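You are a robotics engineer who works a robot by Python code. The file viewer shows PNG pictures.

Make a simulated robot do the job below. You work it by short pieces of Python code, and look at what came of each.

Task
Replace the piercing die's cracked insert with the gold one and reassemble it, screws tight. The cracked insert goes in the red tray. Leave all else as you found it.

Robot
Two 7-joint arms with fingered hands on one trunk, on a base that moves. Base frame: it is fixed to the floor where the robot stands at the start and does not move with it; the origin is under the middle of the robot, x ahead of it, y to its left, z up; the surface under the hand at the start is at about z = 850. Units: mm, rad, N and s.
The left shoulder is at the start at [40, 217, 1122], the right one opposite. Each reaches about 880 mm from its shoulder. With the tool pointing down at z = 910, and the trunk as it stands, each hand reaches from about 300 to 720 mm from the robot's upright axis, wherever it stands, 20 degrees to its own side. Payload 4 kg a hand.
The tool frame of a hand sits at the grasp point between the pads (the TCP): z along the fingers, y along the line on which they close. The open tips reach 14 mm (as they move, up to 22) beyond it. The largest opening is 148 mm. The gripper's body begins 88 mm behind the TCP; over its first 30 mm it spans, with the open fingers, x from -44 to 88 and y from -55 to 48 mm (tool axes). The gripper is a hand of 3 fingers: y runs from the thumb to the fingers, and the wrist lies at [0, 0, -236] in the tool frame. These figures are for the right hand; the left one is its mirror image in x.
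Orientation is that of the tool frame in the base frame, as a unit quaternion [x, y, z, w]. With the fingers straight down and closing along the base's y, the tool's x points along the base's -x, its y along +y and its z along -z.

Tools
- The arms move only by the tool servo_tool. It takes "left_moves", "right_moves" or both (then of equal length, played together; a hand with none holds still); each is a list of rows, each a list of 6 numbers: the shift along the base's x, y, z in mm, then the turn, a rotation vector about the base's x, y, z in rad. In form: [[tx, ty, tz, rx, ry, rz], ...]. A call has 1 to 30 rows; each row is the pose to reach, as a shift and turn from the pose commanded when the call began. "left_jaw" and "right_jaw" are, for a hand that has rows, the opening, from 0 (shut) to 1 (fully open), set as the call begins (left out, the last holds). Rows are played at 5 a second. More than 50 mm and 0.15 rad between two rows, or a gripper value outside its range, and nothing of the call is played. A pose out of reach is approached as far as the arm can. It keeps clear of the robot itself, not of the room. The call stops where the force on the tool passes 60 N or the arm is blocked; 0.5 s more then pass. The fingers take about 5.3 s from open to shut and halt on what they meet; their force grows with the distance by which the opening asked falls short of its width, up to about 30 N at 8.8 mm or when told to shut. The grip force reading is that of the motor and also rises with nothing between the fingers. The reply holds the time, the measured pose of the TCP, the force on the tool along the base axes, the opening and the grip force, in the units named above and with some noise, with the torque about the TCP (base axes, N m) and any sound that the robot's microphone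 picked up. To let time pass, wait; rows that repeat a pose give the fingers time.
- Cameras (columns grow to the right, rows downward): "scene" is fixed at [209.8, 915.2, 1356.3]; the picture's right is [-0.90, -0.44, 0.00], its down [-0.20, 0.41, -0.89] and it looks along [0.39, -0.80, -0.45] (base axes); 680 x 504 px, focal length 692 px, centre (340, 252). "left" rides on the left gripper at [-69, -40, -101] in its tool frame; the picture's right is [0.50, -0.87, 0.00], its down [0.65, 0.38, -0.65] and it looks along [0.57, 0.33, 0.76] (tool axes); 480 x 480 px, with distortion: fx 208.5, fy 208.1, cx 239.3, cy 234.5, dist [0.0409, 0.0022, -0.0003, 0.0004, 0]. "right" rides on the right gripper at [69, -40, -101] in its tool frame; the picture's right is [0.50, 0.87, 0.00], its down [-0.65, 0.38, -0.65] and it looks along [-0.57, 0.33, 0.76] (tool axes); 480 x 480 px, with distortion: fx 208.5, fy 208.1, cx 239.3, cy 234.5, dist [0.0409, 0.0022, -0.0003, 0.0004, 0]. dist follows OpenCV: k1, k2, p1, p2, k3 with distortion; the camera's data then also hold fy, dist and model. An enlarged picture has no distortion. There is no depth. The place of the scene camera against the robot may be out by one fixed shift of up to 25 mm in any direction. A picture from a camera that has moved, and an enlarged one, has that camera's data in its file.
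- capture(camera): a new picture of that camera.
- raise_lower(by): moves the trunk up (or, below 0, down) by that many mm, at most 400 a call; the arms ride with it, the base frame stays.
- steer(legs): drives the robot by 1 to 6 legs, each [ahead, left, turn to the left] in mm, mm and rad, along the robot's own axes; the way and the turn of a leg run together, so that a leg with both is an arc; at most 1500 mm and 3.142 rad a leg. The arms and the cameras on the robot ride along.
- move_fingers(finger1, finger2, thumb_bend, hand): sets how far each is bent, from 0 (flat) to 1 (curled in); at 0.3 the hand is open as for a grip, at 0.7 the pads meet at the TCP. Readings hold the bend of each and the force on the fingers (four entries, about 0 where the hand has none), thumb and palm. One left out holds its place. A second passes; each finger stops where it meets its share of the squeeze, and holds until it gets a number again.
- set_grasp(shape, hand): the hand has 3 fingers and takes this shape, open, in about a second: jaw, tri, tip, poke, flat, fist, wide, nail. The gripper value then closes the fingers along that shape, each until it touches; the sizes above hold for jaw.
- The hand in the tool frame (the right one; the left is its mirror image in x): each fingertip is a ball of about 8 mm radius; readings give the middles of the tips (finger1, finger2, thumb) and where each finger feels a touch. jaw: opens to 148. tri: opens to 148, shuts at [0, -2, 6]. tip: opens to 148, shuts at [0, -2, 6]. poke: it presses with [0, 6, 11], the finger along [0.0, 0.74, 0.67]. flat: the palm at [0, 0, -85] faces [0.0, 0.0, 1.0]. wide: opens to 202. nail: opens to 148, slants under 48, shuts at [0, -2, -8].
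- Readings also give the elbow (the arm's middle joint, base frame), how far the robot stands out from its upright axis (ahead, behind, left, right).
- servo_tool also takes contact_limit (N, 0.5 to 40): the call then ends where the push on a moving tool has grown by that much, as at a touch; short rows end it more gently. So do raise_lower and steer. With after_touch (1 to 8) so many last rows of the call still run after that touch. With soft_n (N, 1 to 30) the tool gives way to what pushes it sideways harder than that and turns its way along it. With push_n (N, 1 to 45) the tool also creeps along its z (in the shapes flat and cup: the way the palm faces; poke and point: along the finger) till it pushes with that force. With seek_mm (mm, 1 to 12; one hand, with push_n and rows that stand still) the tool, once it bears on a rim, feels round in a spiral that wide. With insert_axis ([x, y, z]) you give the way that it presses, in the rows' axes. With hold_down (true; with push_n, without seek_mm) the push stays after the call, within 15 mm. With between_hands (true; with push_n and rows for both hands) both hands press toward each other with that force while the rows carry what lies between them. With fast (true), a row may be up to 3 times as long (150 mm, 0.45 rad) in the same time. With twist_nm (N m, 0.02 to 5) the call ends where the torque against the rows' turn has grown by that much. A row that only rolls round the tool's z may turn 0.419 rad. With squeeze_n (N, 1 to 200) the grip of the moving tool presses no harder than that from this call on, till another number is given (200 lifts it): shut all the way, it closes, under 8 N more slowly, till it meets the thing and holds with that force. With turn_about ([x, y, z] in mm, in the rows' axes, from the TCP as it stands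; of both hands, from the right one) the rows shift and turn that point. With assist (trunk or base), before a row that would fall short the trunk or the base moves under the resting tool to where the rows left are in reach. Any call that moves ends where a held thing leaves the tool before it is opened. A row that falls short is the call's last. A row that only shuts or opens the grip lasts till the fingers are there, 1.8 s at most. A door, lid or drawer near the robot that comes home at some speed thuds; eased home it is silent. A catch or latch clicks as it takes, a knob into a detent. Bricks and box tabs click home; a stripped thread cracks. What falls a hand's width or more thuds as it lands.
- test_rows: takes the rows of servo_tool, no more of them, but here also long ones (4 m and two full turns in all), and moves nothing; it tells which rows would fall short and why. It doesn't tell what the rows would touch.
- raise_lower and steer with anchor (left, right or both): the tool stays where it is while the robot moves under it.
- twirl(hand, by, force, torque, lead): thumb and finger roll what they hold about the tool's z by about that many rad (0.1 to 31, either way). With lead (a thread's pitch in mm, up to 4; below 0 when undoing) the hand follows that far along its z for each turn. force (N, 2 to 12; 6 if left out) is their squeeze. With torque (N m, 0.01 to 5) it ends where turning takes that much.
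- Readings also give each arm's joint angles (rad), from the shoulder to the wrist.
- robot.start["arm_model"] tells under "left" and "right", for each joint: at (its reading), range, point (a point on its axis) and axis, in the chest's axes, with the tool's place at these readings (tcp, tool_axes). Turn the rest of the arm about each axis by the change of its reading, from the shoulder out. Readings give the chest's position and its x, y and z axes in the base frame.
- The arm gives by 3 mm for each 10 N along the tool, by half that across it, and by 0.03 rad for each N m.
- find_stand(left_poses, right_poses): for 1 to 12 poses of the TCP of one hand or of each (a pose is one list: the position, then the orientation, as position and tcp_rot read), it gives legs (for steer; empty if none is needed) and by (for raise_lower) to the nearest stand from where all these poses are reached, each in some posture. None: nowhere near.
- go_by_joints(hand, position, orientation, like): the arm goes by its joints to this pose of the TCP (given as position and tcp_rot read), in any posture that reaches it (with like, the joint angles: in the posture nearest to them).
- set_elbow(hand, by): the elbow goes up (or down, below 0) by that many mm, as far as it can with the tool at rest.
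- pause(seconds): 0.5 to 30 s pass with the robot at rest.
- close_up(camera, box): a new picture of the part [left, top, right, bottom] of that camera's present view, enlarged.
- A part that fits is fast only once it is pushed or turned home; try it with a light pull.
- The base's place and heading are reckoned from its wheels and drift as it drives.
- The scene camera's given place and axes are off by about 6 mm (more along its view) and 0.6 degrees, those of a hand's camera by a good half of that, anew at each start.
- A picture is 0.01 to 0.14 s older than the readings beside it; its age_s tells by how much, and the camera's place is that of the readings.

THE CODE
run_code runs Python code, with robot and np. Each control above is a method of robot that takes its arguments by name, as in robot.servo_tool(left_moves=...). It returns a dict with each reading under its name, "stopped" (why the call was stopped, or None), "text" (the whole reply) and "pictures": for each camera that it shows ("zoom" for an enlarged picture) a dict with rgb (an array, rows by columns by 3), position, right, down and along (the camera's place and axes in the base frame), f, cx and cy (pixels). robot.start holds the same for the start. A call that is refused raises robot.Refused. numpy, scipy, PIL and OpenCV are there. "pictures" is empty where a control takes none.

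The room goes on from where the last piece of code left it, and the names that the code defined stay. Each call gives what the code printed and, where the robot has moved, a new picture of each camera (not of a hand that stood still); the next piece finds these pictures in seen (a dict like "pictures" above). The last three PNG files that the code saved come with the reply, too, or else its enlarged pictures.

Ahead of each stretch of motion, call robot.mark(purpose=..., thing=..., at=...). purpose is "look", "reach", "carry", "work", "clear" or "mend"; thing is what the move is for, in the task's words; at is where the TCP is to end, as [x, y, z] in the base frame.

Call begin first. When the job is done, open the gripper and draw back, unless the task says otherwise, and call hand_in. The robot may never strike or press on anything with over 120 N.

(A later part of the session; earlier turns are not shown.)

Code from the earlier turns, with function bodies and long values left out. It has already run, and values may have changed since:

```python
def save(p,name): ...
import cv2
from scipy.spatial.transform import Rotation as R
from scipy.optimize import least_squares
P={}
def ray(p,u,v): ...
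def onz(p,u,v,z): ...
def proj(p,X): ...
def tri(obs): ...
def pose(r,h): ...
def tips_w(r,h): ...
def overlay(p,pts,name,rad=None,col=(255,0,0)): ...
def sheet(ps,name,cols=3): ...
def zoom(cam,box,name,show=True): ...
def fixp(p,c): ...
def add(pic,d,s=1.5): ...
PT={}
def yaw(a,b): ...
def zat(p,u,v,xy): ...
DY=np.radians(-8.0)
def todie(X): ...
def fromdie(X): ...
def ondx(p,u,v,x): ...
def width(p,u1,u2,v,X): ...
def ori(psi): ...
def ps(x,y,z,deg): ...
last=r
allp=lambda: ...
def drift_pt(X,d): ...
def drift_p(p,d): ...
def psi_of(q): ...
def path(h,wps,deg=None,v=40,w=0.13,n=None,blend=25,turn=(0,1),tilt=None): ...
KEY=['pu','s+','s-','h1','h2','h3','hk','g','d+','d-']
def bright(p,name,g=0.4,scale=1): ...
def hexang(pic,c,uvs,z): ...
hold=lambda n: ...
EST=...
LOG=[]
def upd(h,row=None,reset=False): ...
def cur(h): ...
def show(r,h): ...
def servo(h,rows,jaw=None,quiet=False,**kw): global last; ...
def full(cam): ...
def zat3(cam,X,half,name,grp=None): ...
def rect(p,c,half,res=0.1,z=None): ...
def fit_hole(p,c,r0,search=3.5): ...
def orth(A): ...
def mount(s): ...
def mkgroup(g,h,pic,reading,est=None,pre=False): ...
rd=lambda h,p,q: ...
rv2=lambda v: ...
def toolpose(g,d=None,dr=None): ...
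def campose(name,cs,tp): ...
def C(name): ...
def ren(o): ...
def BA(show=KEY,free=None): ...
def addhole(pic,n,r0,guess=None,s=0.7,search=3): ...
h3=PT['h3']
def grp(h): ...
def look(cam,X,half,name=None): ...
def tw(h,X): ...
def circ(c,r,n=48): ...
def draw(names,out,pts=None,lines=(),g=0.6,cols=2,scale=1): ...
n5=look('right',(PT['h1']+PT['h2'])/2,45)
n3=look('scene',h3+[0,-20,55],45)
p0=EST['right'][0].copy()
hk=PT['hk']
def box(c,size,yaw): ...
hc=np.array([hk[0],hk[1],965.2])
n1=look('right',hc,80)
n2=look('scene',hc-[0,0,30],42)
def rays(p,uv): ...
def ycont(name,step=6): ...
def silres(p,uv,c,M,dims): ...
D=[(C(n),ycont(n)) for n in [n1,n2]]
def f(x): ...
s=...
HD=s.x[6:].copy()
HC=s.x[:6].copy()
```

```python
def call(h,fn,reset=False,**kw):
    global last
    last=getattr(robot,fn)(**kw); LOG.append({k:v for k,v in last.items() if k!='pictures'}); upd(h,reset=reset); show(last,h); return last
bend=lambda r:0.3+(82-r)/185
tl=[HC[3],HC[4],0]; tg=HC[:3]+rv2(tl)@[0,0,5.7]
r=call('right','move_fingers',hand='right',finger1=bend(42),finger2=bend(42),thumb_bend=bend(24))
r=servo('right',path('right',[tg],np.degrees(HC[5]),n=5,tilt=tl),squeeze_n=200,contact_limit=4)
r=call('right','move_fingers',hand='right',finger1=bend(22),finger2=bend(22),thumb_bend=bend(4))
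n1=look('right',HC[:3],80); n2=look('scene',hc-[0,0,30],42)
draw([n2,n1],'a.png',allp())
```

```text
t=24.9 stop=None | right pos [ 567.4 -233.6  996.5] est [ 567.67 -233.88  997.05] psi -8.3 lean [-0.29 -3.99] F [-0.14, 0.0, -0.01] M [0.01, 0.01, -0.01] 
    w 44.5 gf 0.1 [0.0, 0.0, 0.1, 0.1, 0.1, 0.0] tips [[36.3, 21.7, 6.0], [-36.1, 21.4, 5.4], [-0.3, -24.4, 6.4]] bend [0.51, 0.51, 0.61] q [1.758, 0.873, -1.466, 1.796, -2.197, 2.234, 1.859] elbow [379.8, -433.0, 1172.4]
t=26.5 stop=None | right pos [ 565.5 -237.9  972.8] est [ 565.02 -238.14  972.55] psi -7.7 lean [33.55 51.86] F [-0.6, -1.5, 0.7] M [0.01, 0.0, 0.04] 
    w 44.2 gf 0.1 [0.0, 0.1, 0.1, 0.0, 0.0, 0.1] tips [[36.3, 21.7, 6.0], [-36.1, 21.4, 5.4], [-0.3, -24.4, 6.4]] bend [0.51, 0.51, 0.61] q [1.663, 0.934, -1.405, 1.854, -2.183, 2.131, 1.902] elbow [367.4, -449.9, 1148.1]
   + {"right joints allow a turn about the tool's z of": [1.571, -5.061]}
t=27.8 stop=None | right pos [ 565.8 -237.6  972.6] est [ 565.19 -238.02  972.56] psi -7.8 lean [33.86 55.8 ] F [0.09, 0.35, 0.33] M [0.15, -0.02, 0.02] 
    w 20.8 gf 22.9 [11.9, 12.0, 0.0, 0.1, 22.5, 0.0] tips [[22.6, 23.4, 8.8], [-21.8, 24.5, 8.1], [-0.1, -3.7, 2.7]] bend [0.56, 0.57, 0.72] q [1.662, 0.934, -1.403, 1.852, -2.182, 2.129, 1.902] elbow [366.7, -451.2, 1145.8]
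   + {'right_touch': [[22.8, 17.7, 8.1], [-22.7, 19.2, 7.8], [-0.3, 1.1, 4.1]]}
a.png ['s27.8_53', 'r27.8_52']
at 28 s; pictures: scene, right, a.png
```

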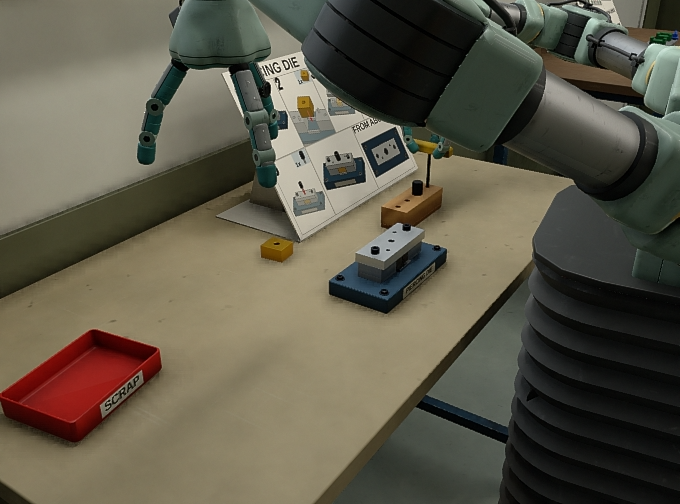

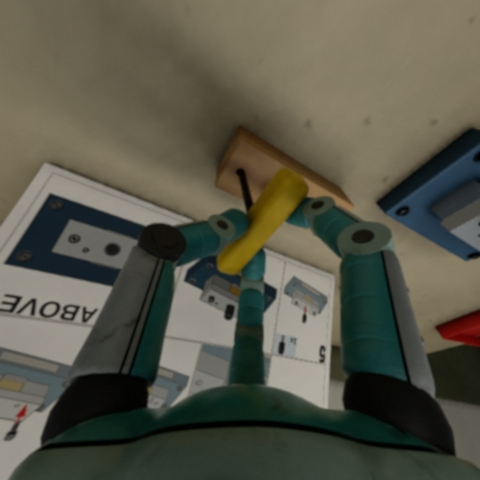

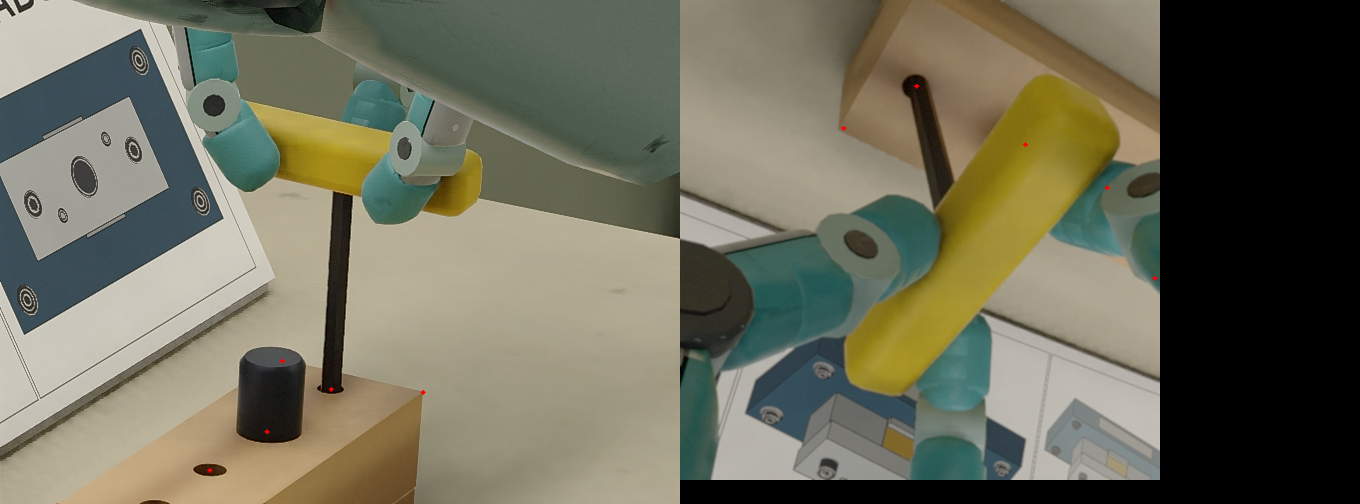

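```python
def fitkey(names,x0,foot=None):
    D=[(C(n),ycont(n)) for n in names]
    def f(x):
        M=rv2([x[3],x[4],0])@rv2([0,0,x[5]]); r=[silres(p,uv,x[:3],M,HD) for p,uv in D]
        if foot is not None: r.append((x[:3]+M@[0,0,-77]-foot)[:2]*.5)
        return np.concatenate(r)
    x=np.array(x0,float)
    for fs in [2,.7,.25]: s=least_squares(f,x,loss='cauchy',f_scale=fs,x_scale=[1,1,1,.02,.02,.02]); x=s.x
    print('key',x[:3],np.degrees(x[3:6]),np.median(abs(s.fun))); return x
print(last['right_force']); x=fitkey([n1,n2],np.r_[hk[:2]+[0,4],966.8,-.04,0,DY],hk)
hcw=np.array([hk[0]-0.4,hk[1]-0.3,966.8]); psi=2
tg=hcw-ori(np.radians(psi)).apply([15.8,8.5,6]); print(tg)
robot.mark(purpose='mend',thing='hex key',at=list(tg))
r=call('right','move_fingers',hand='right',finger1=bend(54),finger2=bend(35),thumb_bend=bend(22))
r=servo('right',path('right',[tg],psi,n=4))
n1=look('right',hcw,85); n2=look('scene',hc-[0,0,30],42)
x=fitkey([n1,n2],np.r_[hcw,0,0,DY],hk)
draw([n2,n1],'a.png',allp())
```

```text
[0.0, 2.0, 0.1]
key [ 566.45 -227.97  966.87] [-4.51 -1.11 -7.08] 0.17074401619658275
[ 583.64 -242.56  972.8 ]
t=29.0 stop=None | right pos [ 565.6 -238.3  973. ] est [ 565.26 -238.07  972.64] psi -7.6 lean [35.49 51.76] F [0.22, 0.38, -0.08] M [0.03, -0.04, -0.03] 
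    w 53.8 gf 0.1 [0.0, 0.1, 0.0, 0.1, 0.1, 0.1] tips [[47.5, 27.7, 6.3], [-30.2, 19.2, 6.6], [-0.1, -22.9, 6.1]] bend [0.45, 0.55, 0.62] q [1.665, 0.934, -1.405, 1.852, -2.183, 2.133, 1.901] elbow [366.9, -449.2, 1146.3]
t=30.2 stop=None | right pos [ 584.2 -242.9  973.2] est [ 583.76 -242.64  972.89] psi 2.3 lean [ 0.04 -2.  ] F [0.1, 0.3, -0.1] M [-0.02, -0.01, 0.0] 
    w 53.9 gf 0.0 [0.1, 0.1, 0.1, 0.0, 0.0, 0.0] tips [[47.5, 27.7, 6.3], [-31.1, 18.3, 4.8], [-0.1, -22.9, 6.1]] bend [0.45, 0.55, 0.62] q [1.723, 0.874, -1.501, 1.744, -2.196, 2.155, 1.662] elbow [382.3, -435.3, 1162.8]
   + {"right joints allow a turn about the tool's z of": [1.745, -4.712]}
key [ 570.05 -238.02  967.14] [ 2.72  1.16 -6.16] 0.13785592561334203
a.png ['s30.2_55', 'r30.2_54']
at 30 s; pictures: scene, right, a.png
```

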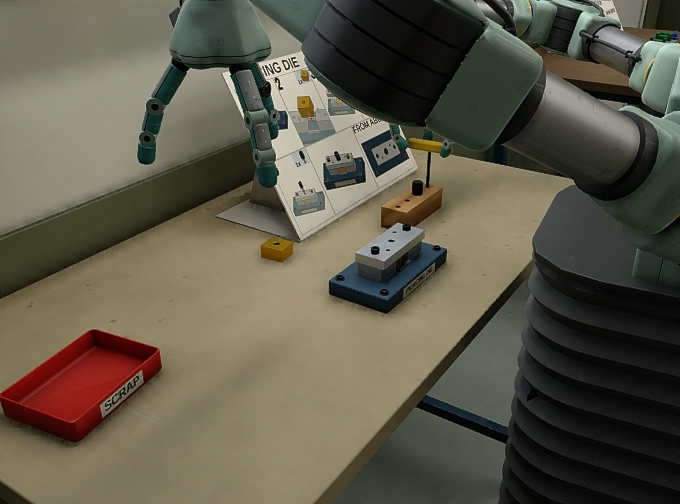

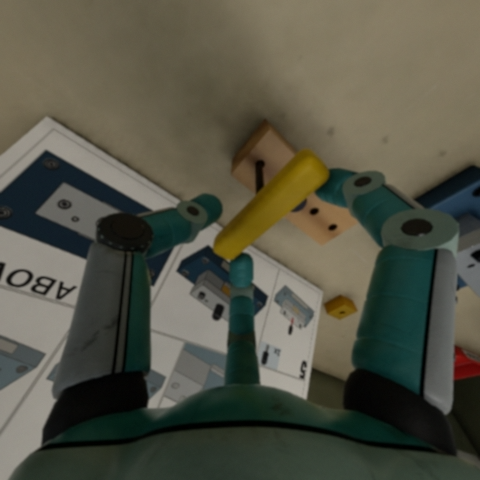

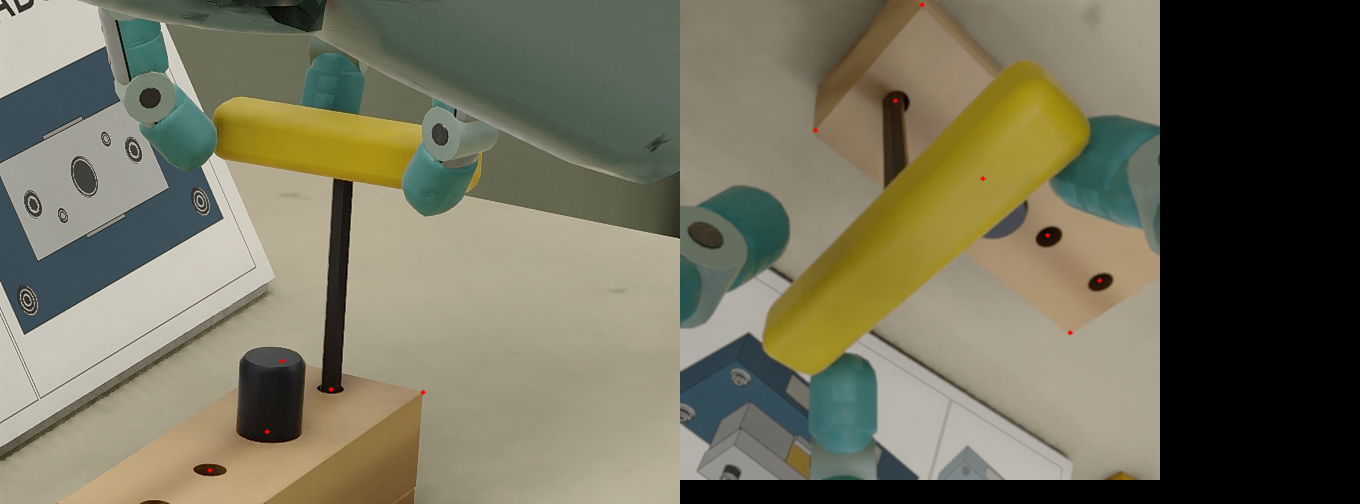

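```python
r=call('right','move_fingers',hand='right',finger2=bend(23),thumb_bend=0.698)
print(r['right_force'])
n1=look('right',hcw,85); n2=look('scene',hc-[0,0,30],42)
x=fitkey([n1,n2],np.r_[hcw,0,0,DY],hk)
draw([n2,n1],'a.png',allp())
```

```text
t=32.3 stop=None | right pos [ 583.8 -242.8  973.3] est [ 583.77 -242.67  972.96] psi 2.2 lean [0. 0.] F [0.37, 0.44, 0.4] M [0.08, -0.01, -0.03] 
    w 45.5 gf 11.3 [2.7, 9.6, 0.0, 0.0, 11.3, 0.1] tips [[45.7, 27.5, 6.0], [-20.4, 13.2, 6.5], [0.9, -12.3, 5.1]] bend [0.45, 0.61, 0.67] q [1.724, 0.874, -1.499, 1.742, -2.194, 2.155, 1.66] elbow [382.3, -434.5, 1162.1]
   + {'right_touch': [[48.5, 20.6, 6.4], [-19.9, 7.6, 6.4], [-1.1, -7.2, 5.2]]}
[0.0, 0.7, 0.0]
key [ 568.81 -238.36  968.26] [ 2.66  0.46 -8.47] 0.1261469857593709
a.png ['s32.3_57', 'r32.3_56']
at 32 s; pictures: scene, right, a.png
```

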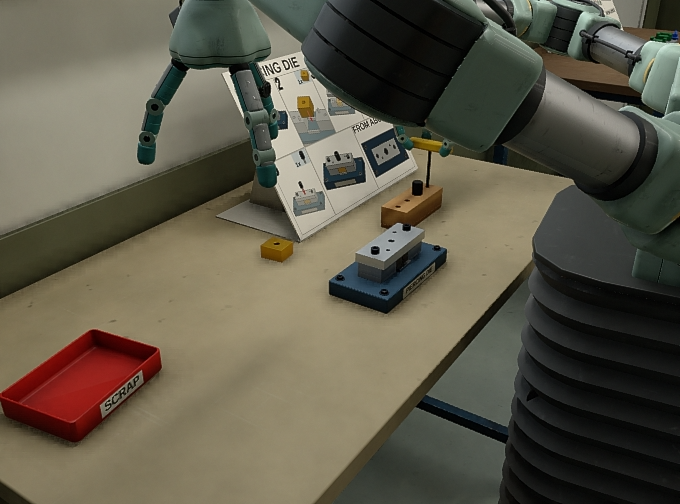

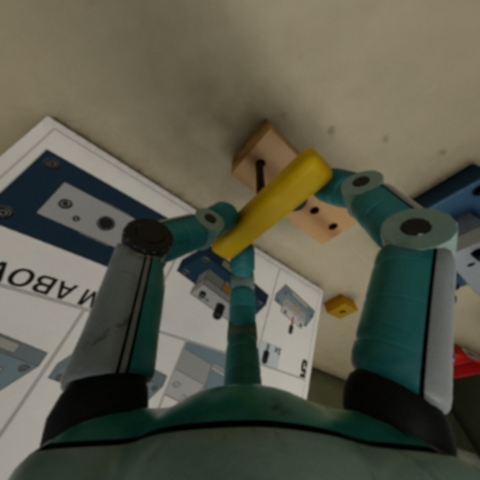

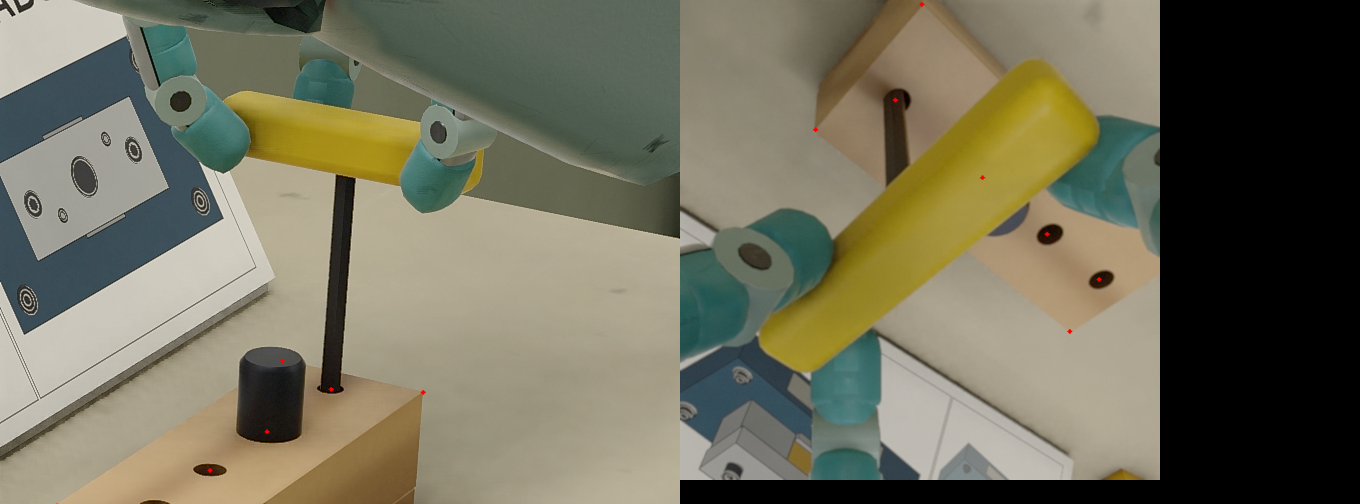

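```python
robot.mark(purpose='carry',thing='hex key',at=[PT['s-'][0]+15,PT['s-'][1]-4,1035])
r=servo('right',[[0,y,z,0,0,0] for y,z in [(.5,3),(1,9),(1.3,18),(1.3,28),(1.3,38),(1.3,48)]],contact_limit=8)
n1=look('right',hcw+[0,0,40],85); n2=look('scene',hk+[0,0,35],42)
draw([n2,n1],'a.png',allp())
```

```text
t=34.9 stop=None | right pos [ 584.3 -240.5 1022. ] est [ 583.89 -241.16 1021.2 ] psi 2.3 lean [ 0.04 -2.  ] F [0.2, 0.5, -0.6] M [-0.01, -0.03, 0.02] 
    w 45.2 gf 11.9 [2.7, 9.6, 0.1, 0.0, 12.4, 0.1] tips [[45.7, 27.5, 6.0], [-21.5, 12.7, 6.6], [0.9, -12.3, 5.1]] bend [0.45, 0.61, 0.67] q [1.843, 0.848, -1.524, 1.693, -2.173, 2.253, 1.588] elbow [383.5, -428.3, 1194.8]
   + {'right_touch': [[48.4, 21.5, 5.0], [-20.8, 8.2, 6.3], [-0.7, -7.0, 5.5]], "right joints allow a turn about the tool's z of": [1.745, -4.712]}
a.png ['s34.9_59', 'r34.9_58']
at 35 s; pictures: scene, right, a.png
```

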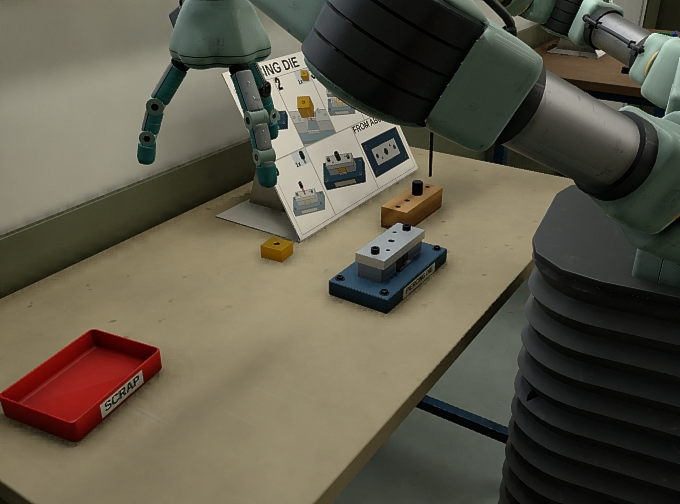

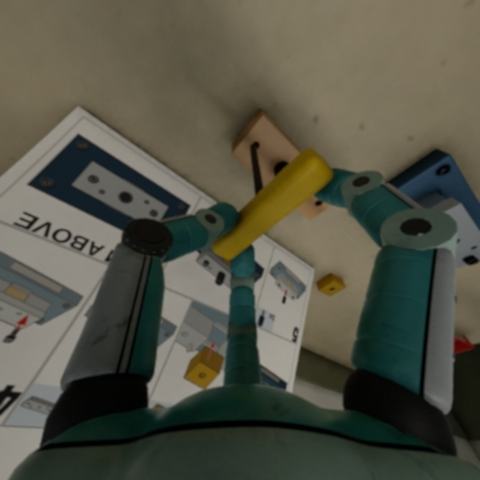

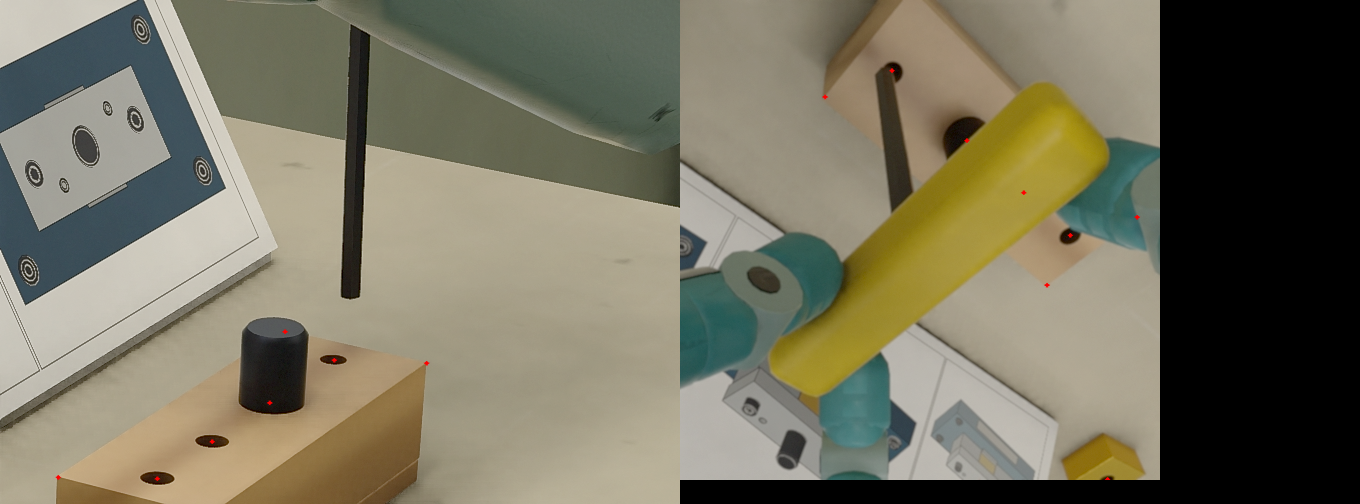

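```python
X,e=tri([(C(n2),350,296),(C(n1),204,76)]); print(X,e)
n3=look('right',X,20); n4=look('scene',X,12)
x=fitkey([n1],np.r_[568.9,-236.8,1016.3,0,0,DY])
draw([n4,n3],'a.png',[X],g=0.45)
print(hexang('r_s2',(246,275),[(193,273),(228,322),(283,320),(300,275)],920.7),hexang('l_sp',(331,249),[(382,197),(370,258),(318,309),(272,303)],920.7))
```

```text
[ 566.19 -239.95  909.2 ] [0.3, 0.3]
key [ 567.34 -241.29 1025.66] [30.96  9.53 -4.55] 0.17091701681197158
a.png ['s34.9_61', 'r34.9_60']
[50.  53.2 54.8 52.2] [58.  51.1 51.4 52.2]
at 35 s; pictures: a.png
```

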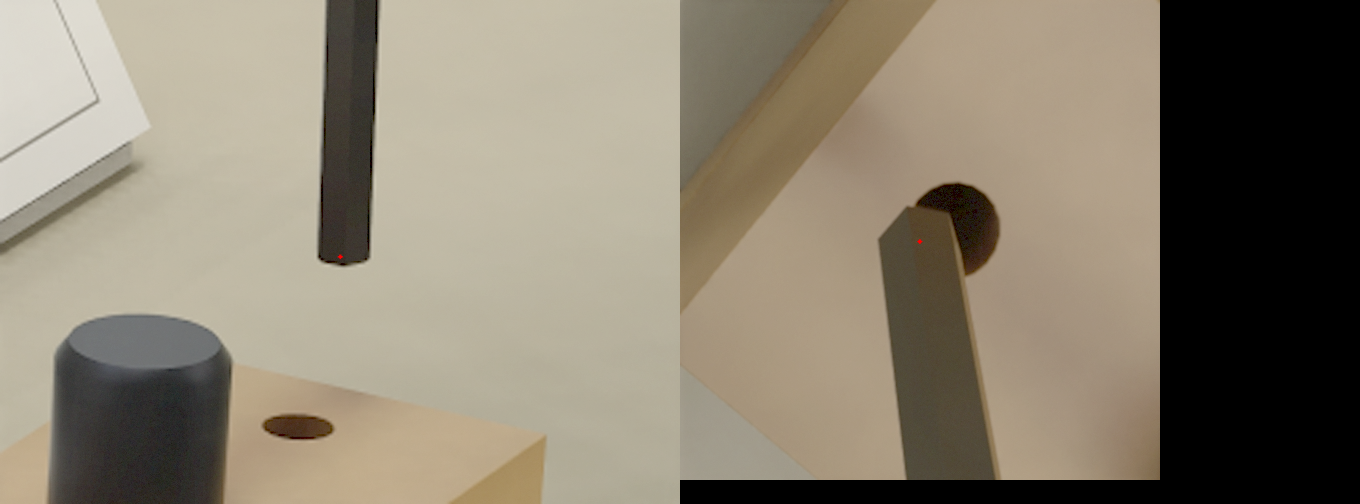

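```python
X,e=tri([(C(n4),344,259),(C(n3),240.5,246.5)]); print(X,e)
Xh=onz(C(n3),240.5,246.5,X[2]); ha=hexang(n3,(240.5,246.5),[(198.5,240),(228,206),(270,213),(282,253)],X[2]); print(Xh,ha)
def totool(g,X): p,M=toolpose(g); return (np.array(X)-p)@M
KH=totool('r32.3',[568.81,-238.36,968.26]); KT=totool(grp('right'),Xh); print(KH,KT)
KHEX=np.mean(ha)-np.degrees(psi_of(R.from_matrix(toolpose(grp('right'))[1]))); print(KHEX)
def keypose(tip,deg):
    "TCP place and lean that put the key's tip there with its shaft upright"
    o=ori(np.radians(deg)); a=o.apply(KT-KH); a/=np.linalg.norm(a); t=np.cross(a,[0,0,-1])
    return np.array(tip)-(R.from_rotvec(t)*o).apply(KT),t
psi=52.2-KHEX; tg,tl=keypose(PT['s-']+[0,0,4.5],psi); print(psi,tg,tl)
p0=EST['right'][0]
r=servo('right',path('right',[p0+[-3,10,27],tg+[3,-15,14],tg],psi,tilt=tl,n=13,blend=15))
n3=look('right',PT['s-']+[0,0,2],20); n4=look('scene',PT['s-']+[0,0,4],12)
def hexa(c,r,deg): t=np.radians(deg+60*np.arange(7)); return np.array(c)+np.stack([r*np.cos(t),r*np.sin(t),0*t],1)
draw([n4,n3],'a.png',[PT['s-'],tw('right',KT)],g=0.45)
```

```text
[ 566.06 -239.73  909.13] [0.4, 0.4]
[ 566.51 -239.61  909.13] [53.9 52.2 51.5 53.8]
[15.22  5.36  4.62] [ 17.5    3.11 112.09]
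50.61925049418294
1.5807495058170602 [ 536.     -1.29 1037.51] [ 0.02 -0.02  0.  ]
t=38.4 stop=None | right pos [ 533.7    1.1 1039.3] est [ 533.72    1.08 1039.28] psi 1.6 lean [17.63 26.24] F [0.1, -1.3, -0.7] M [0.06, -0.02, -0.02] 
    w 45.2 gf 12.7 [2.8, 9.7, 0.1, 0.1, 12.5, 0.1] tips [[45.7, 27.5, 6.0], [-21.5, 12.7, 6.6], [0.9, -12.3, 5.1]] bend [0.45, 0.61, 0.67] q [1.768, 0.34, -1.319, 1.775, -2.161, 2.276, 2.199] elbow [476.9, -269.9, 1197.1]
   + {'right_touch': [[47.9, 20.6, 4.7], [-21.8, 8.3, 6.1], [-0.8, -6.4, 5.3]], "right joints allow a turn about the tool's z of": [1.222, -5.236]}
a.png ['s38.4_63', 'r38.4_62']
at 38 s; pictures: scene, right, a.png
```

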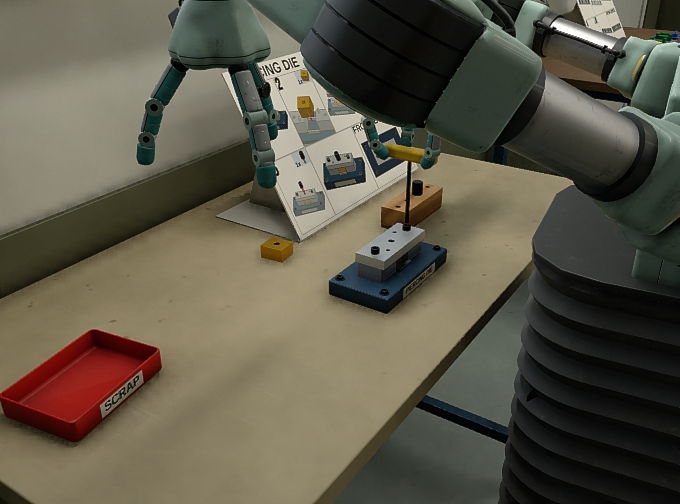

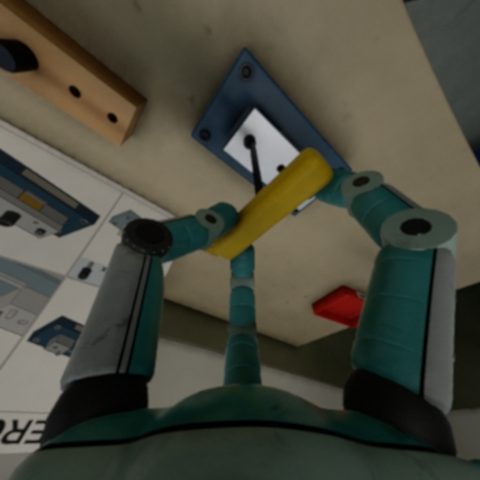

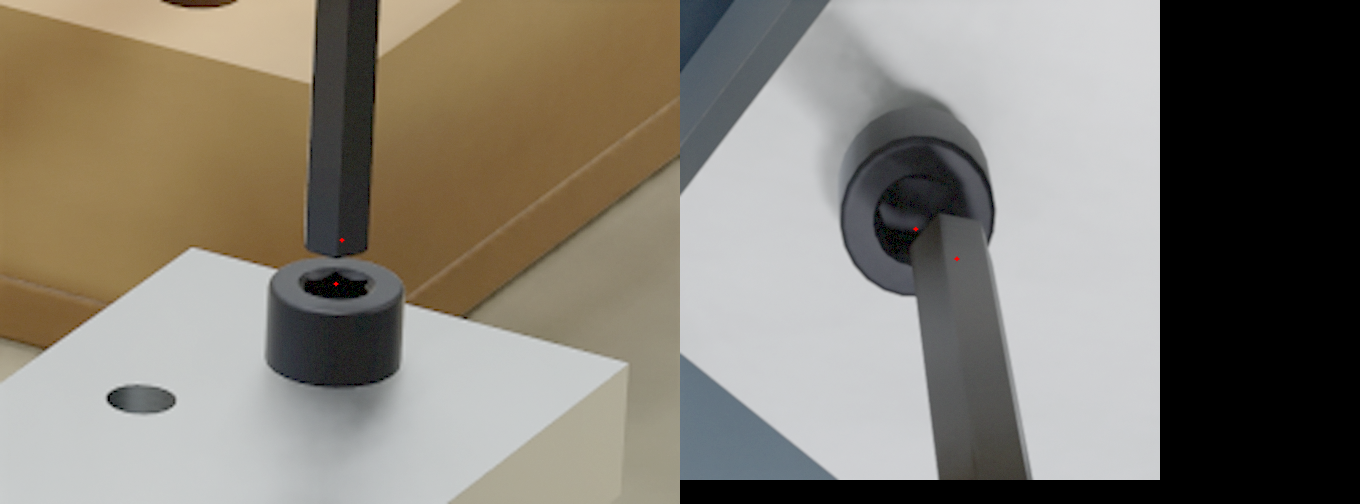

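```python
def rel(ns,nh,ts,th,hs,hh):
    a,e1=tri([(C(ns),*ts),(C(nh),*th)]); b,e2=tri([(C(ns),*hs),(C(nh),*hh)]); print('tip',a,e1,'hole',b,e2,'hole-tip',b-a); return b-a
rel(n4,n3,(336,248),(272,253),(337,284),(237.5,217))
n3=look('right',PT['s-']+[0,0,2],20); n4=look('scene',PT['s-']+[0,0,4],12)
print(P[n3]['position'],P['r38.4_62']['position'])
draw([n4,n3],'a.png',None,g=0.45)
for l in LOG[-8:]: print(l['time'],l['chest position'],l['chest axes'][0],l['chest axes'][1],l['left_position'])
```

```text
tip [519.73   6.33 925.58] [0.2, 0.2] hole [520.29   3.54 920.46] [0.4, 0.4] hole-tip [ 0.57 -2.8  -5.11]
[ 467.6  -43.7 1137. ] [ 467.6  -43.7 1137. ]
a.png ['s38.4_65', 'r38.4_64']
24.9 [95.5, 44.4, 1119.4] [1.0, -0.0038, -0.0044] [0.0038, 1.0, 0.0] [591.3, 354.8, 1138.6]
26.5 [95.4, 44.2, 1119.4] [1.0, -0.0038, -0.0044] [0.0038, 1.0, 0.0001] [591.4, 354.8, 1138.6]
27.8 [95.6, 44.5, 1119.4] [1.0, -0.0037, -0.0045] [0.0037, 1.0, -0.0001] [591.5, 355.0, 1138.4]
29.0 [95.4, 44.2, 1119.4] [1.0, -0.0038, -0.0043] [0.0038, 1.0, 0.0001] [591.3, 354.7, 1138.6]
30.2 [95.5, 44.3, 1119.4] [1.0, -0.0038, -0.0045] [0.0038, 1.0, 0.0001] [591.3, 354.7, 1138.6]
32.3 [95.6, 44.5, 1119.4] [1.0, -0.0038, -0.0046] [0.0038, 1.0, -0.0001] [591.4, 354.9, 1138.6]
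34.9 [95.6, 44.3, 1119.4] [1.0, -0.0038, -0.0045] [0.0038, 1.0, 0.0] [591.4, 354.8, 1138.6]
38.4 [94.8, 45.2, 1119.9] [1.0, -0.0038, -0.0047] [0.0038, 1.0, -0.0011] [591.4, 357.4, 1138.3]
at 38 s; pictures: a.png
```

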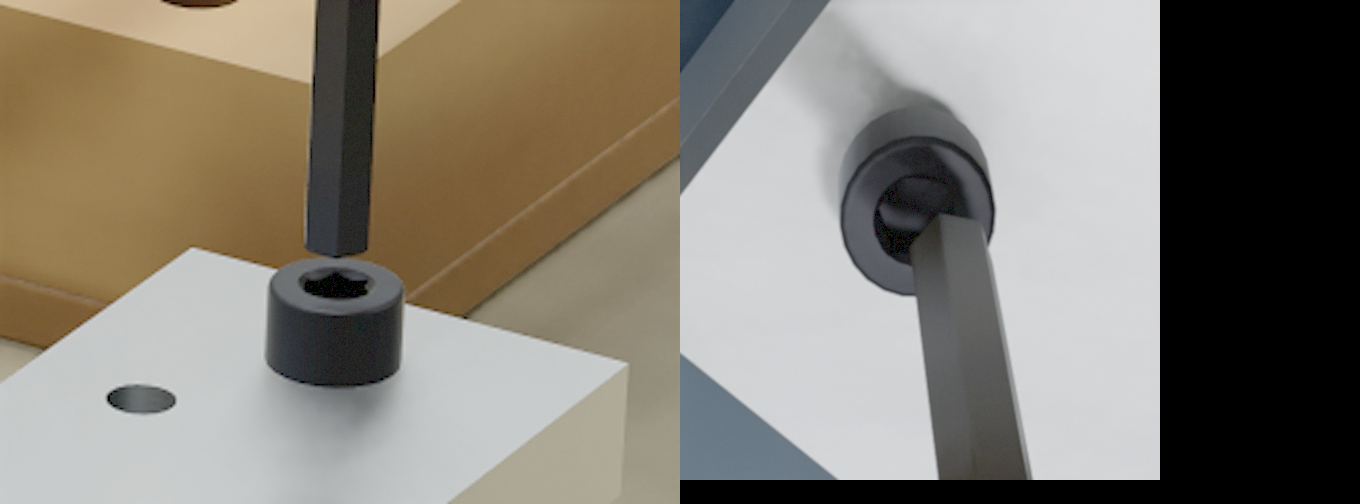

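```python
def upd(h,row=None,reset=False):
    p,q,var=EST[h]
    if row is not None:
        p=p+np.array(row[:3]); q=R.from_rotvec(row[3:])*q; var+=(np.linalg.norm(row[:3])/80)**2+np.linalg.norm(row[3:])/2+0.05
    if reset: var=100
    pm,qm=pose(last,h)
    if np.linalg.norm(pm-p)>2.2: var=max(var,4)
    k=var/(var+1); kq=min(k,0.5) if not reset else k
    EST[h]=[p+k*(pm-p),R.from_rotvec(kq*(qm*q.inv()).as_rotvec())*q,max(0.2,(1-k)*var)]
robot.mark(purpose='work',thing='screws',at=list(EST['right'][0]+[.6,-2.8,-9]))
r=servo('right',[[.55,-2.75,-2,0,0,0],[.55,-2.75,-4,0,0,0],[.55,-2.75,-5.5,0,0,0],[.55,-2.75,-7,0,0,0],[.55,-2.75,-8.5,0,0,0],[.55,-2.75,-10,0,0,0],[.55,-2.75,-11,0,0,0]],contact_limit=2.5)
n3=look('right',PT['s-']+[0,0,2],20); n4=look('scene',PT['s-']+[0,0,4],12)
draw([n4,n3],'a.png',[tw('right',KT)],g=0.45); print(tw('right',KT))
```

```text
t=39.9 stop=stopped in row 5 (right hand): the force on the tool changed by as much as was asked; the commanded pose now lies on the row's line, as far along as the tool got | right pos [ 536.5   -2.1 1034.4] est [ 536.48   -2.1  1034.34] psi 1.6 lean [17.63 26.24] F [0.9, 0.4, 1.8] M [0.03, -0.02, -0.01] 
    w 45.0 gf 12.8 [3.0, 10.0, 0.0, 0.0, 12.9, 0.0] tips [[45.7, 27.5, 6.0], [-21.5, 12.7, 6.6], [0.9, -12.3, 5.1]] bend [0.45, 0.6, 0.67] q [1.758, 0.353, -1.323, 1.785, -2.166, 2.267, 2.201] elbow [474.0, -273.2, 1191.8]
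   + {'right_touch': [[47.8, 20.9, 4.8], [-21.1, 7.7, 6.2], [-1.4, -6.7, 5.1]], "right joints allow a turn about the tool's z of": [1.222, -5.236], 'stopped in row 5 (right hand)': "the force on the tool changed by as much as was asked; the commanded pose now lies on the row's line, as far along as the tool got"}
a.png ['s39.9_67', 'r39.9_66']
[520.86   3.12 921.54]
at 40 s; pictures: scene, right, a.png
```

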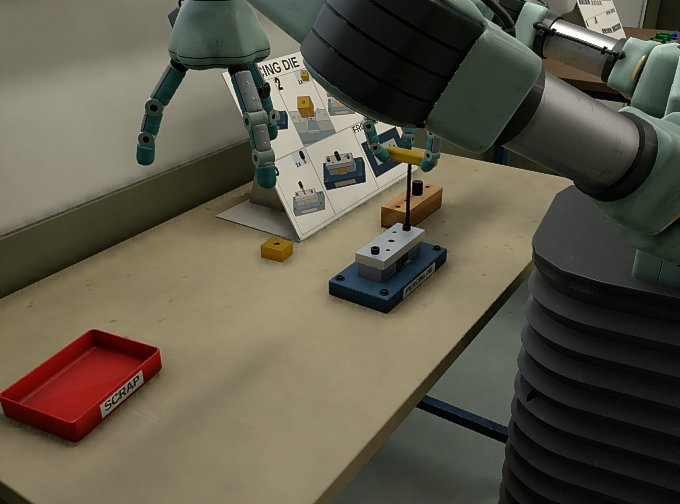

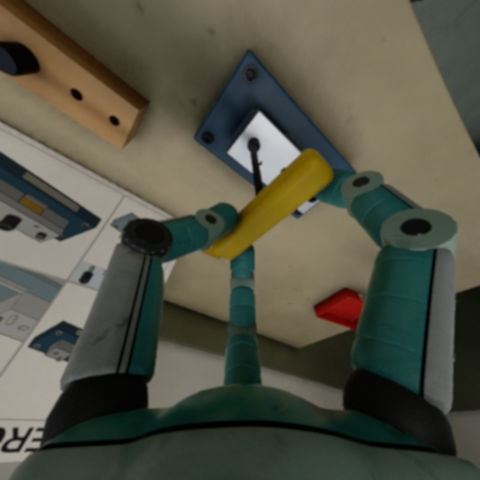

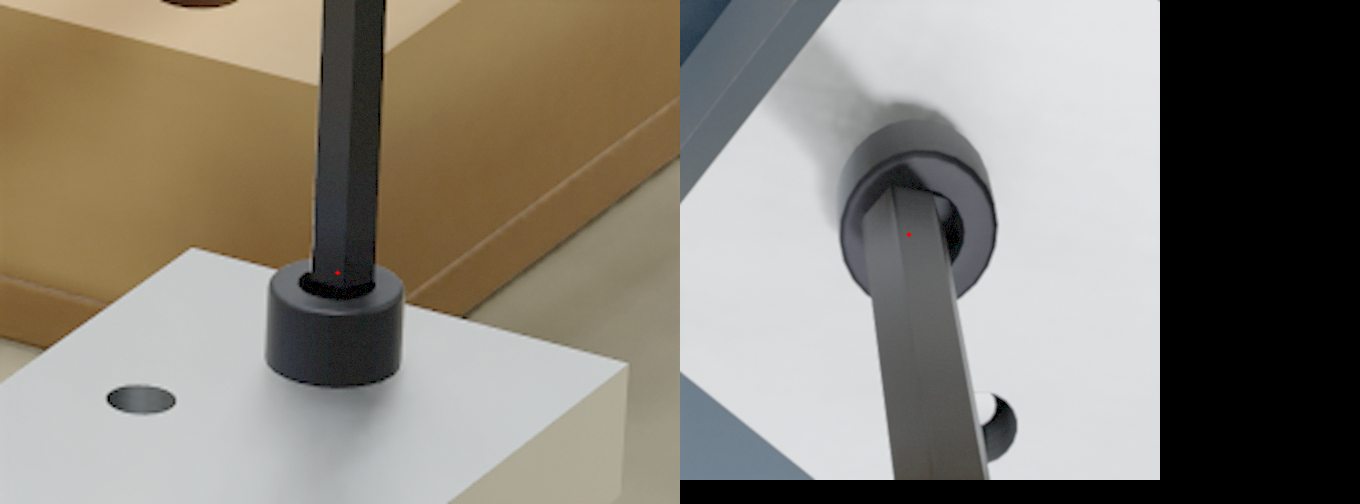

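```python
d=rel(n4,n3,(343.5,279),(223,227),(337,284),(238.5,231))
def sh(*L): return [list(x)+[0,0,0] for x in L]
dx,dy=d[:2]
r=servo('right',sh([0,0,1.2],[dx,dy,1.2],[dx,dy,0],[dx,dy,-1.5],[dx,dy,-3],[dx,dy,-4.5],[dx,dy,-6]),contact_limit=3)
n3=look('right',PT['s-']+[0,0,2],20); n4=look('scene',PT['s-']+[0,0,4],12)
draw([n4,n3],'a.png',[tw('right',KT)],g=0.45); print(tw('right',KT))
```

```text
tip [520.6    2.55 920.75] [0.2, 0.2] hole [520.49   3.9  920.7 ] [0.1, 0.1] hole-tip [-0.11  1.35 -0.05]
t=41.6 stop=stopped in row 6 (right hand): the force on the tool changed by as much as was asked; the commanded pose now lies on the row's line, as far along as the tool got | right pos [ 536.1   -2.6 1034.2] est [ 536.1    -2.58 1034.14] psi 1.6 lean [15.63 26.21] F [1.1, 0.4, 0.5] M [-0.06, 0.01, 0.01] 
    w 45.1 gf 12.8 [2.9, 9.9, 0.1, 0.0, 13.0, 0.0] tips [[45.7, 27.5, 6.0], [-21.5, 12.7, 6.6], [-0.2, -10.6, 5.1]] bend [0.46, 0.6, 0.67] q [1.758, 0.354, -1.323, 1.789, -2.164, 2.267, 2.203] elbow [471.6, -273.1, 1194.0]
   + {'right_touch': [[46.9, 21.2, 5.3], [-20.5, 7.9, 5.9], [-0.7, -6.2, 5.6]], "right joints allow a turn about the tool's z of": [1.222, -5.236], 'stopped in row 6 (right hand)': "the force on the tool changed by as much as was asked; the commanded pose now lies on the row's line, as far along as the tool got"}
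a.png ['s41.6_69', 'r41.6_68']
[520.25   2.63 921.33]
at 42 s; pictures: scene, a.png
```

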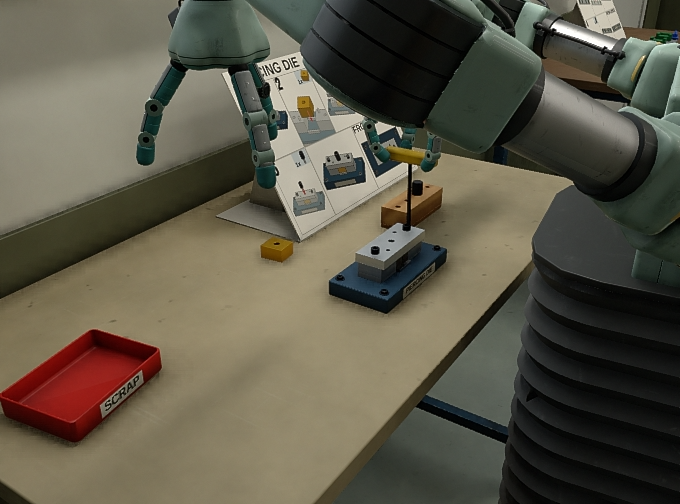

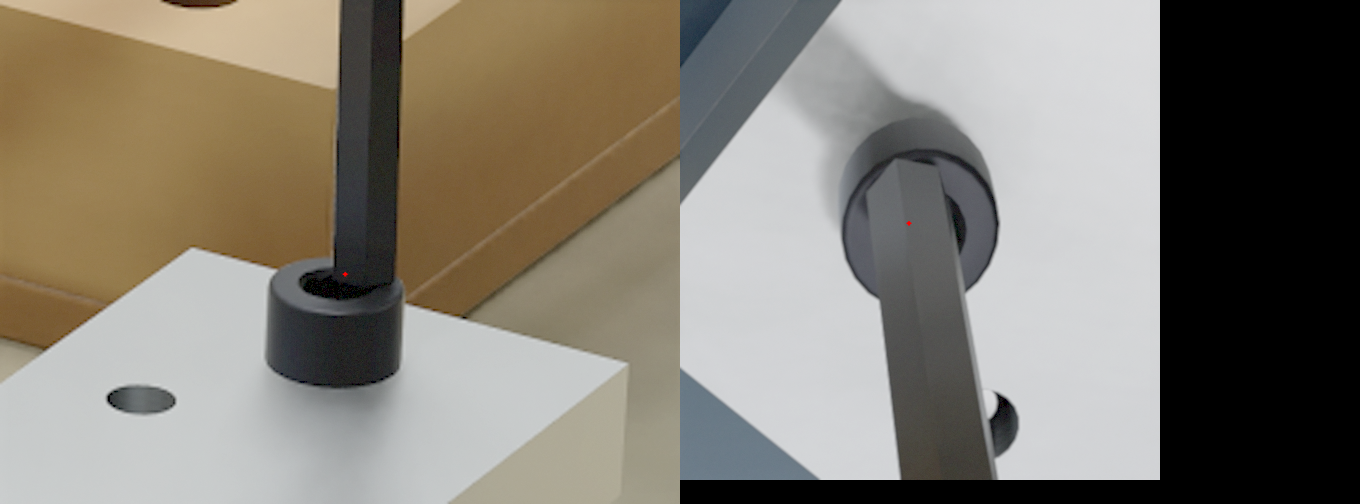

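```python
d=rel(n4,n3,(364,280),(227,199),(337,284),(240.5,229.5))
dx,dy=d[:2]
r=servo('right',sh([0,0,1.6],[dx*.8,dy,1.6],[dx*.8,dy,1.6]))
n3=look('right',PT['s-']+[0,0,2],20); n4=look('scene',PT['s-']+[0,0,4],12)
draw([n4,n3],'a.png',[tw('right',KT)],g=0.45); print(tw('right',KT))
```

```text
tip [518.79   1.6  920.59] [0.1, 0.1] hole [520.43   3.95 920.72] [0.1, 0.1] hole-tip [1.64 2.35 0.13]
t=42.4 stop=None | right pos [ 536.2   -0.5 1034.5] est [ 536.8    -0.37 1035.11] psi 1.6 lean [19.63 26.27] F [-0.8, -0.4, -0.2] M [-0.02, -0.03, 0.0] 
    w 45.1 gf 12.6 [2.8, 10.1, 0.0, 0.0, 13.0, 0.1] tips [[45.7, 27.5, 6.0], [-21.5, 12.7, 6.6], [-0.2, -10.6, 5.1]] bend [0.46, 0.6, 0.67] q [1.761, 0.347, -1.325, 1.777, -2.164, 2.267, 2.197] elbow [475.1, -270.4, 1191.2]
   + {'right_touch': [[47.0, 21.0, 4.8], [-20.6, 8.1, 6.1], [-1.2, -6.4, 5.0]], "right joints allow a turn about the tool's z of": [1.222, -5.236]}
a.png ['s42.4_71', 'r42.4_70']
[521.52   4.86 922.01]
at 42 s; pictures: scene, a.png
```

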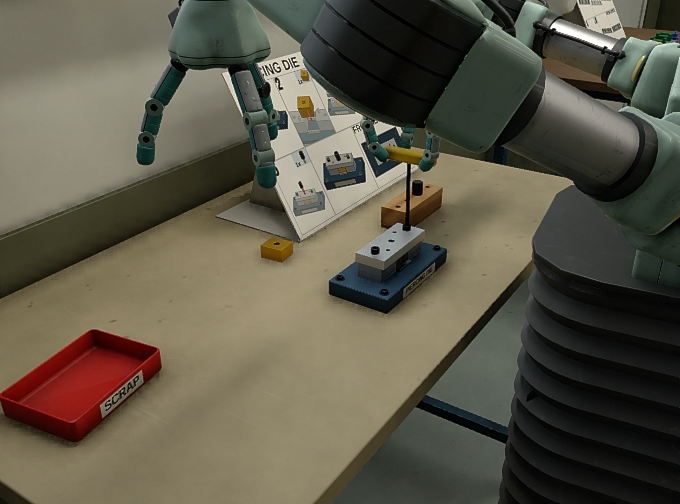

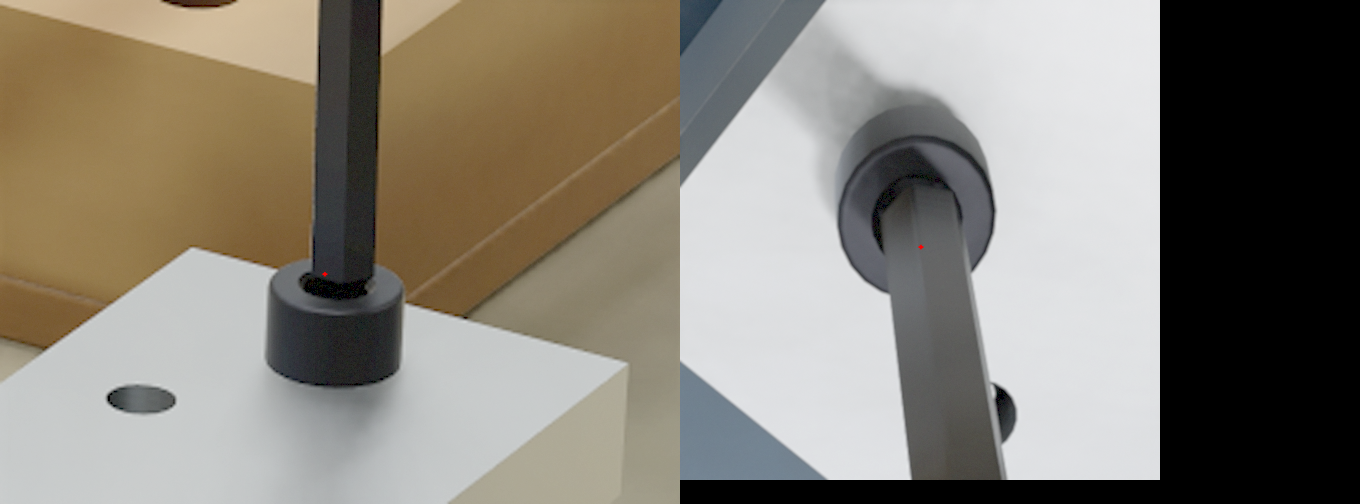

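```python
d=rel(n4,n3,(343.5,275),(243,222.5),(337,284),(237,215))
dx,dy=d[:2]
r=servo('right',sh([dx,dy,0],[dx,dy,-.8],[dx,dy,-1.6],[dx,dy,-2.4],[dx,dy,-3],[dx,dy,-3]))
n3=look('right',PT['s-']+[0,0,2],20); n4=look('scene',PT['s-']+[0,0,4],12)
draw([n4,n3],'a.png',[tw('right',KT)],g=0.45); print(tw('right',KT))
```

```text
tip [519.88   4.   921.83] [0.0, 0.0] hole [520.3    3.65 920.53] [0.3, 0.3] hole-tip [ 0.42 -0.35 -1.3 ]
t=43.9 stop=None | right pos [ 538.6    0.4 1032.4] est [ 537.71   -0.32 1032.21] psi 1.7 lean [17.6  26.26] F [-1.8, 0.2, 0.6] M [-0.02, 0.03, -0.02] 
    w 45.1 gf 13.2 [2.8, 10.0, 0.0, 0.0, 12.9, 0.0] tips [[45.7, 27.5, 6.0], [-21.5, 12.7, 6.6], [-0.2, -11.3, 4.6]] bend [0.46, 0.6, 0.67] q [1.756, 0.344, -1.328, 1.77, -2.166, 2.262, 2.196] elbow [477.2, -271.9, 1194.4]
   + {'right_touch': [[47.1, 21.0, 5.0], [-20.7, 7.9, 6.2], [-0.5, -5.4, 4.8]], "right joints allow a turn about the tool's z of": [1.222, -5.236]}
a.png ['s43.9_73', 'r43.9_72']
[522.66   5.43 920.06]
at 44 s; pictures: scene, a.png
```

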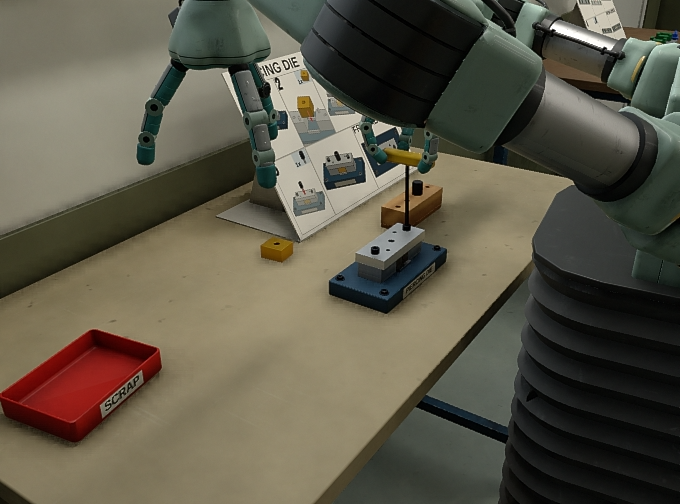

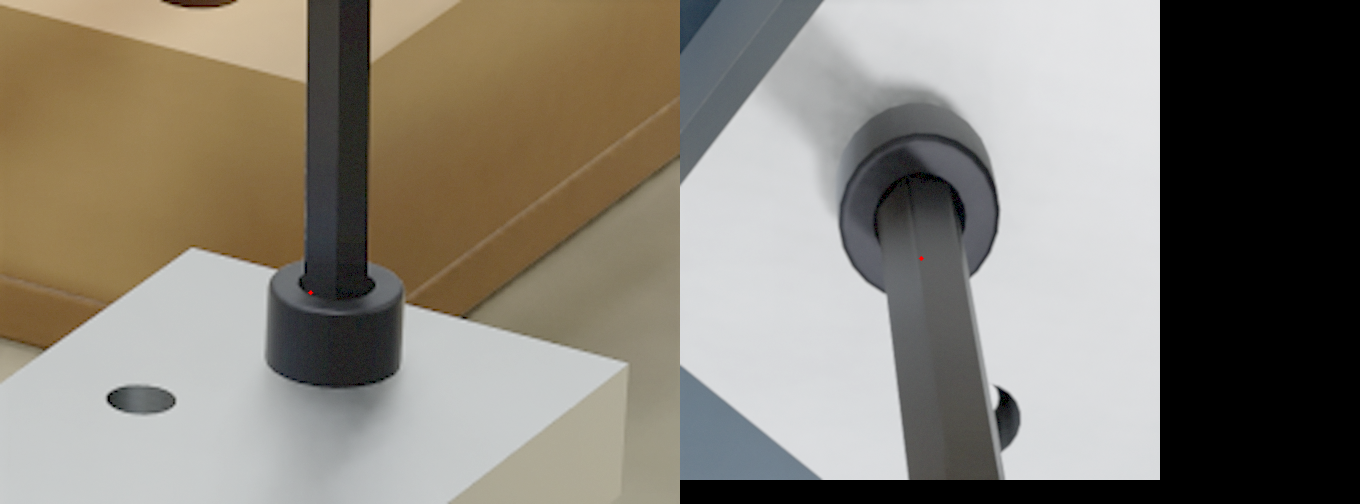

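```python
r=servo('right',sh([-1,0,-1],[-1.6,0,-2.2],[-1.6,0,-3.4],[-1.6,0,-4.6],[-1.6,0,-5.6]),contact_limit=3.5)
n1=look('right',tw('right',KH),85); n2=look('scene',PT['s-']+[0,0,55],50)
x=fitkey([n1,n2],np.r_[tw('right',KH),0,0,DY],PT['s-'])
draw([n2,n1],'a.png',[tw('right',KT)],g=0.6); print(tw('right',KT))
```

```text
t=45.7 stop=stopped in row 5 (right hand): the force on the tool changed by as much as was asked; the commanded pose now lies on the row's line, as far along as the tool got | right pos [ 535.8    0.1 1029.1] est [ 535.8     0.1  1029.08] psi 1.7 lean [19.6  26.29] F [0.1, -0.1, 1.7] M [-0.06, -0.03, 0.02] 
    w 45.1 gf 13.0 [3.0, 10.1, 0.0, 0.0, 13.2, 0.0] tips [[45.7, 27.5, 6.0], [-21.5, 12.7, 6.6], [-0.2, -11.3, 4.6]] bend [0.46, 0.6, 0.67] q [1.749, 0.346, -1.326, 1.785, -2.171, 2.258, 2.21] elbow [476.9, -271.3, 1192.0]
   + {'right_touch': [[46.7, 21.1, 5.0], [-21.2, 8.1, 6.2], [-0.9, -6.1, 5.2]], "right joints allow a turn about the tool's z of": [1.222, -5.236], 'stopped in row 5 (right hand)': "the force on the tool changed by as much as was asked; the commanded pose now lies on the row's line, as far along as the tool got"}
key [ 521.41    5.89 1024.8 ] [ 0.81  0.52 -8.83] 0.11006932193723085
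a.png ['s45.7_75', 'r45.7_74']
[521.16   5.69 916.61]
at 46 s; pictures: scene, right, a.png
```

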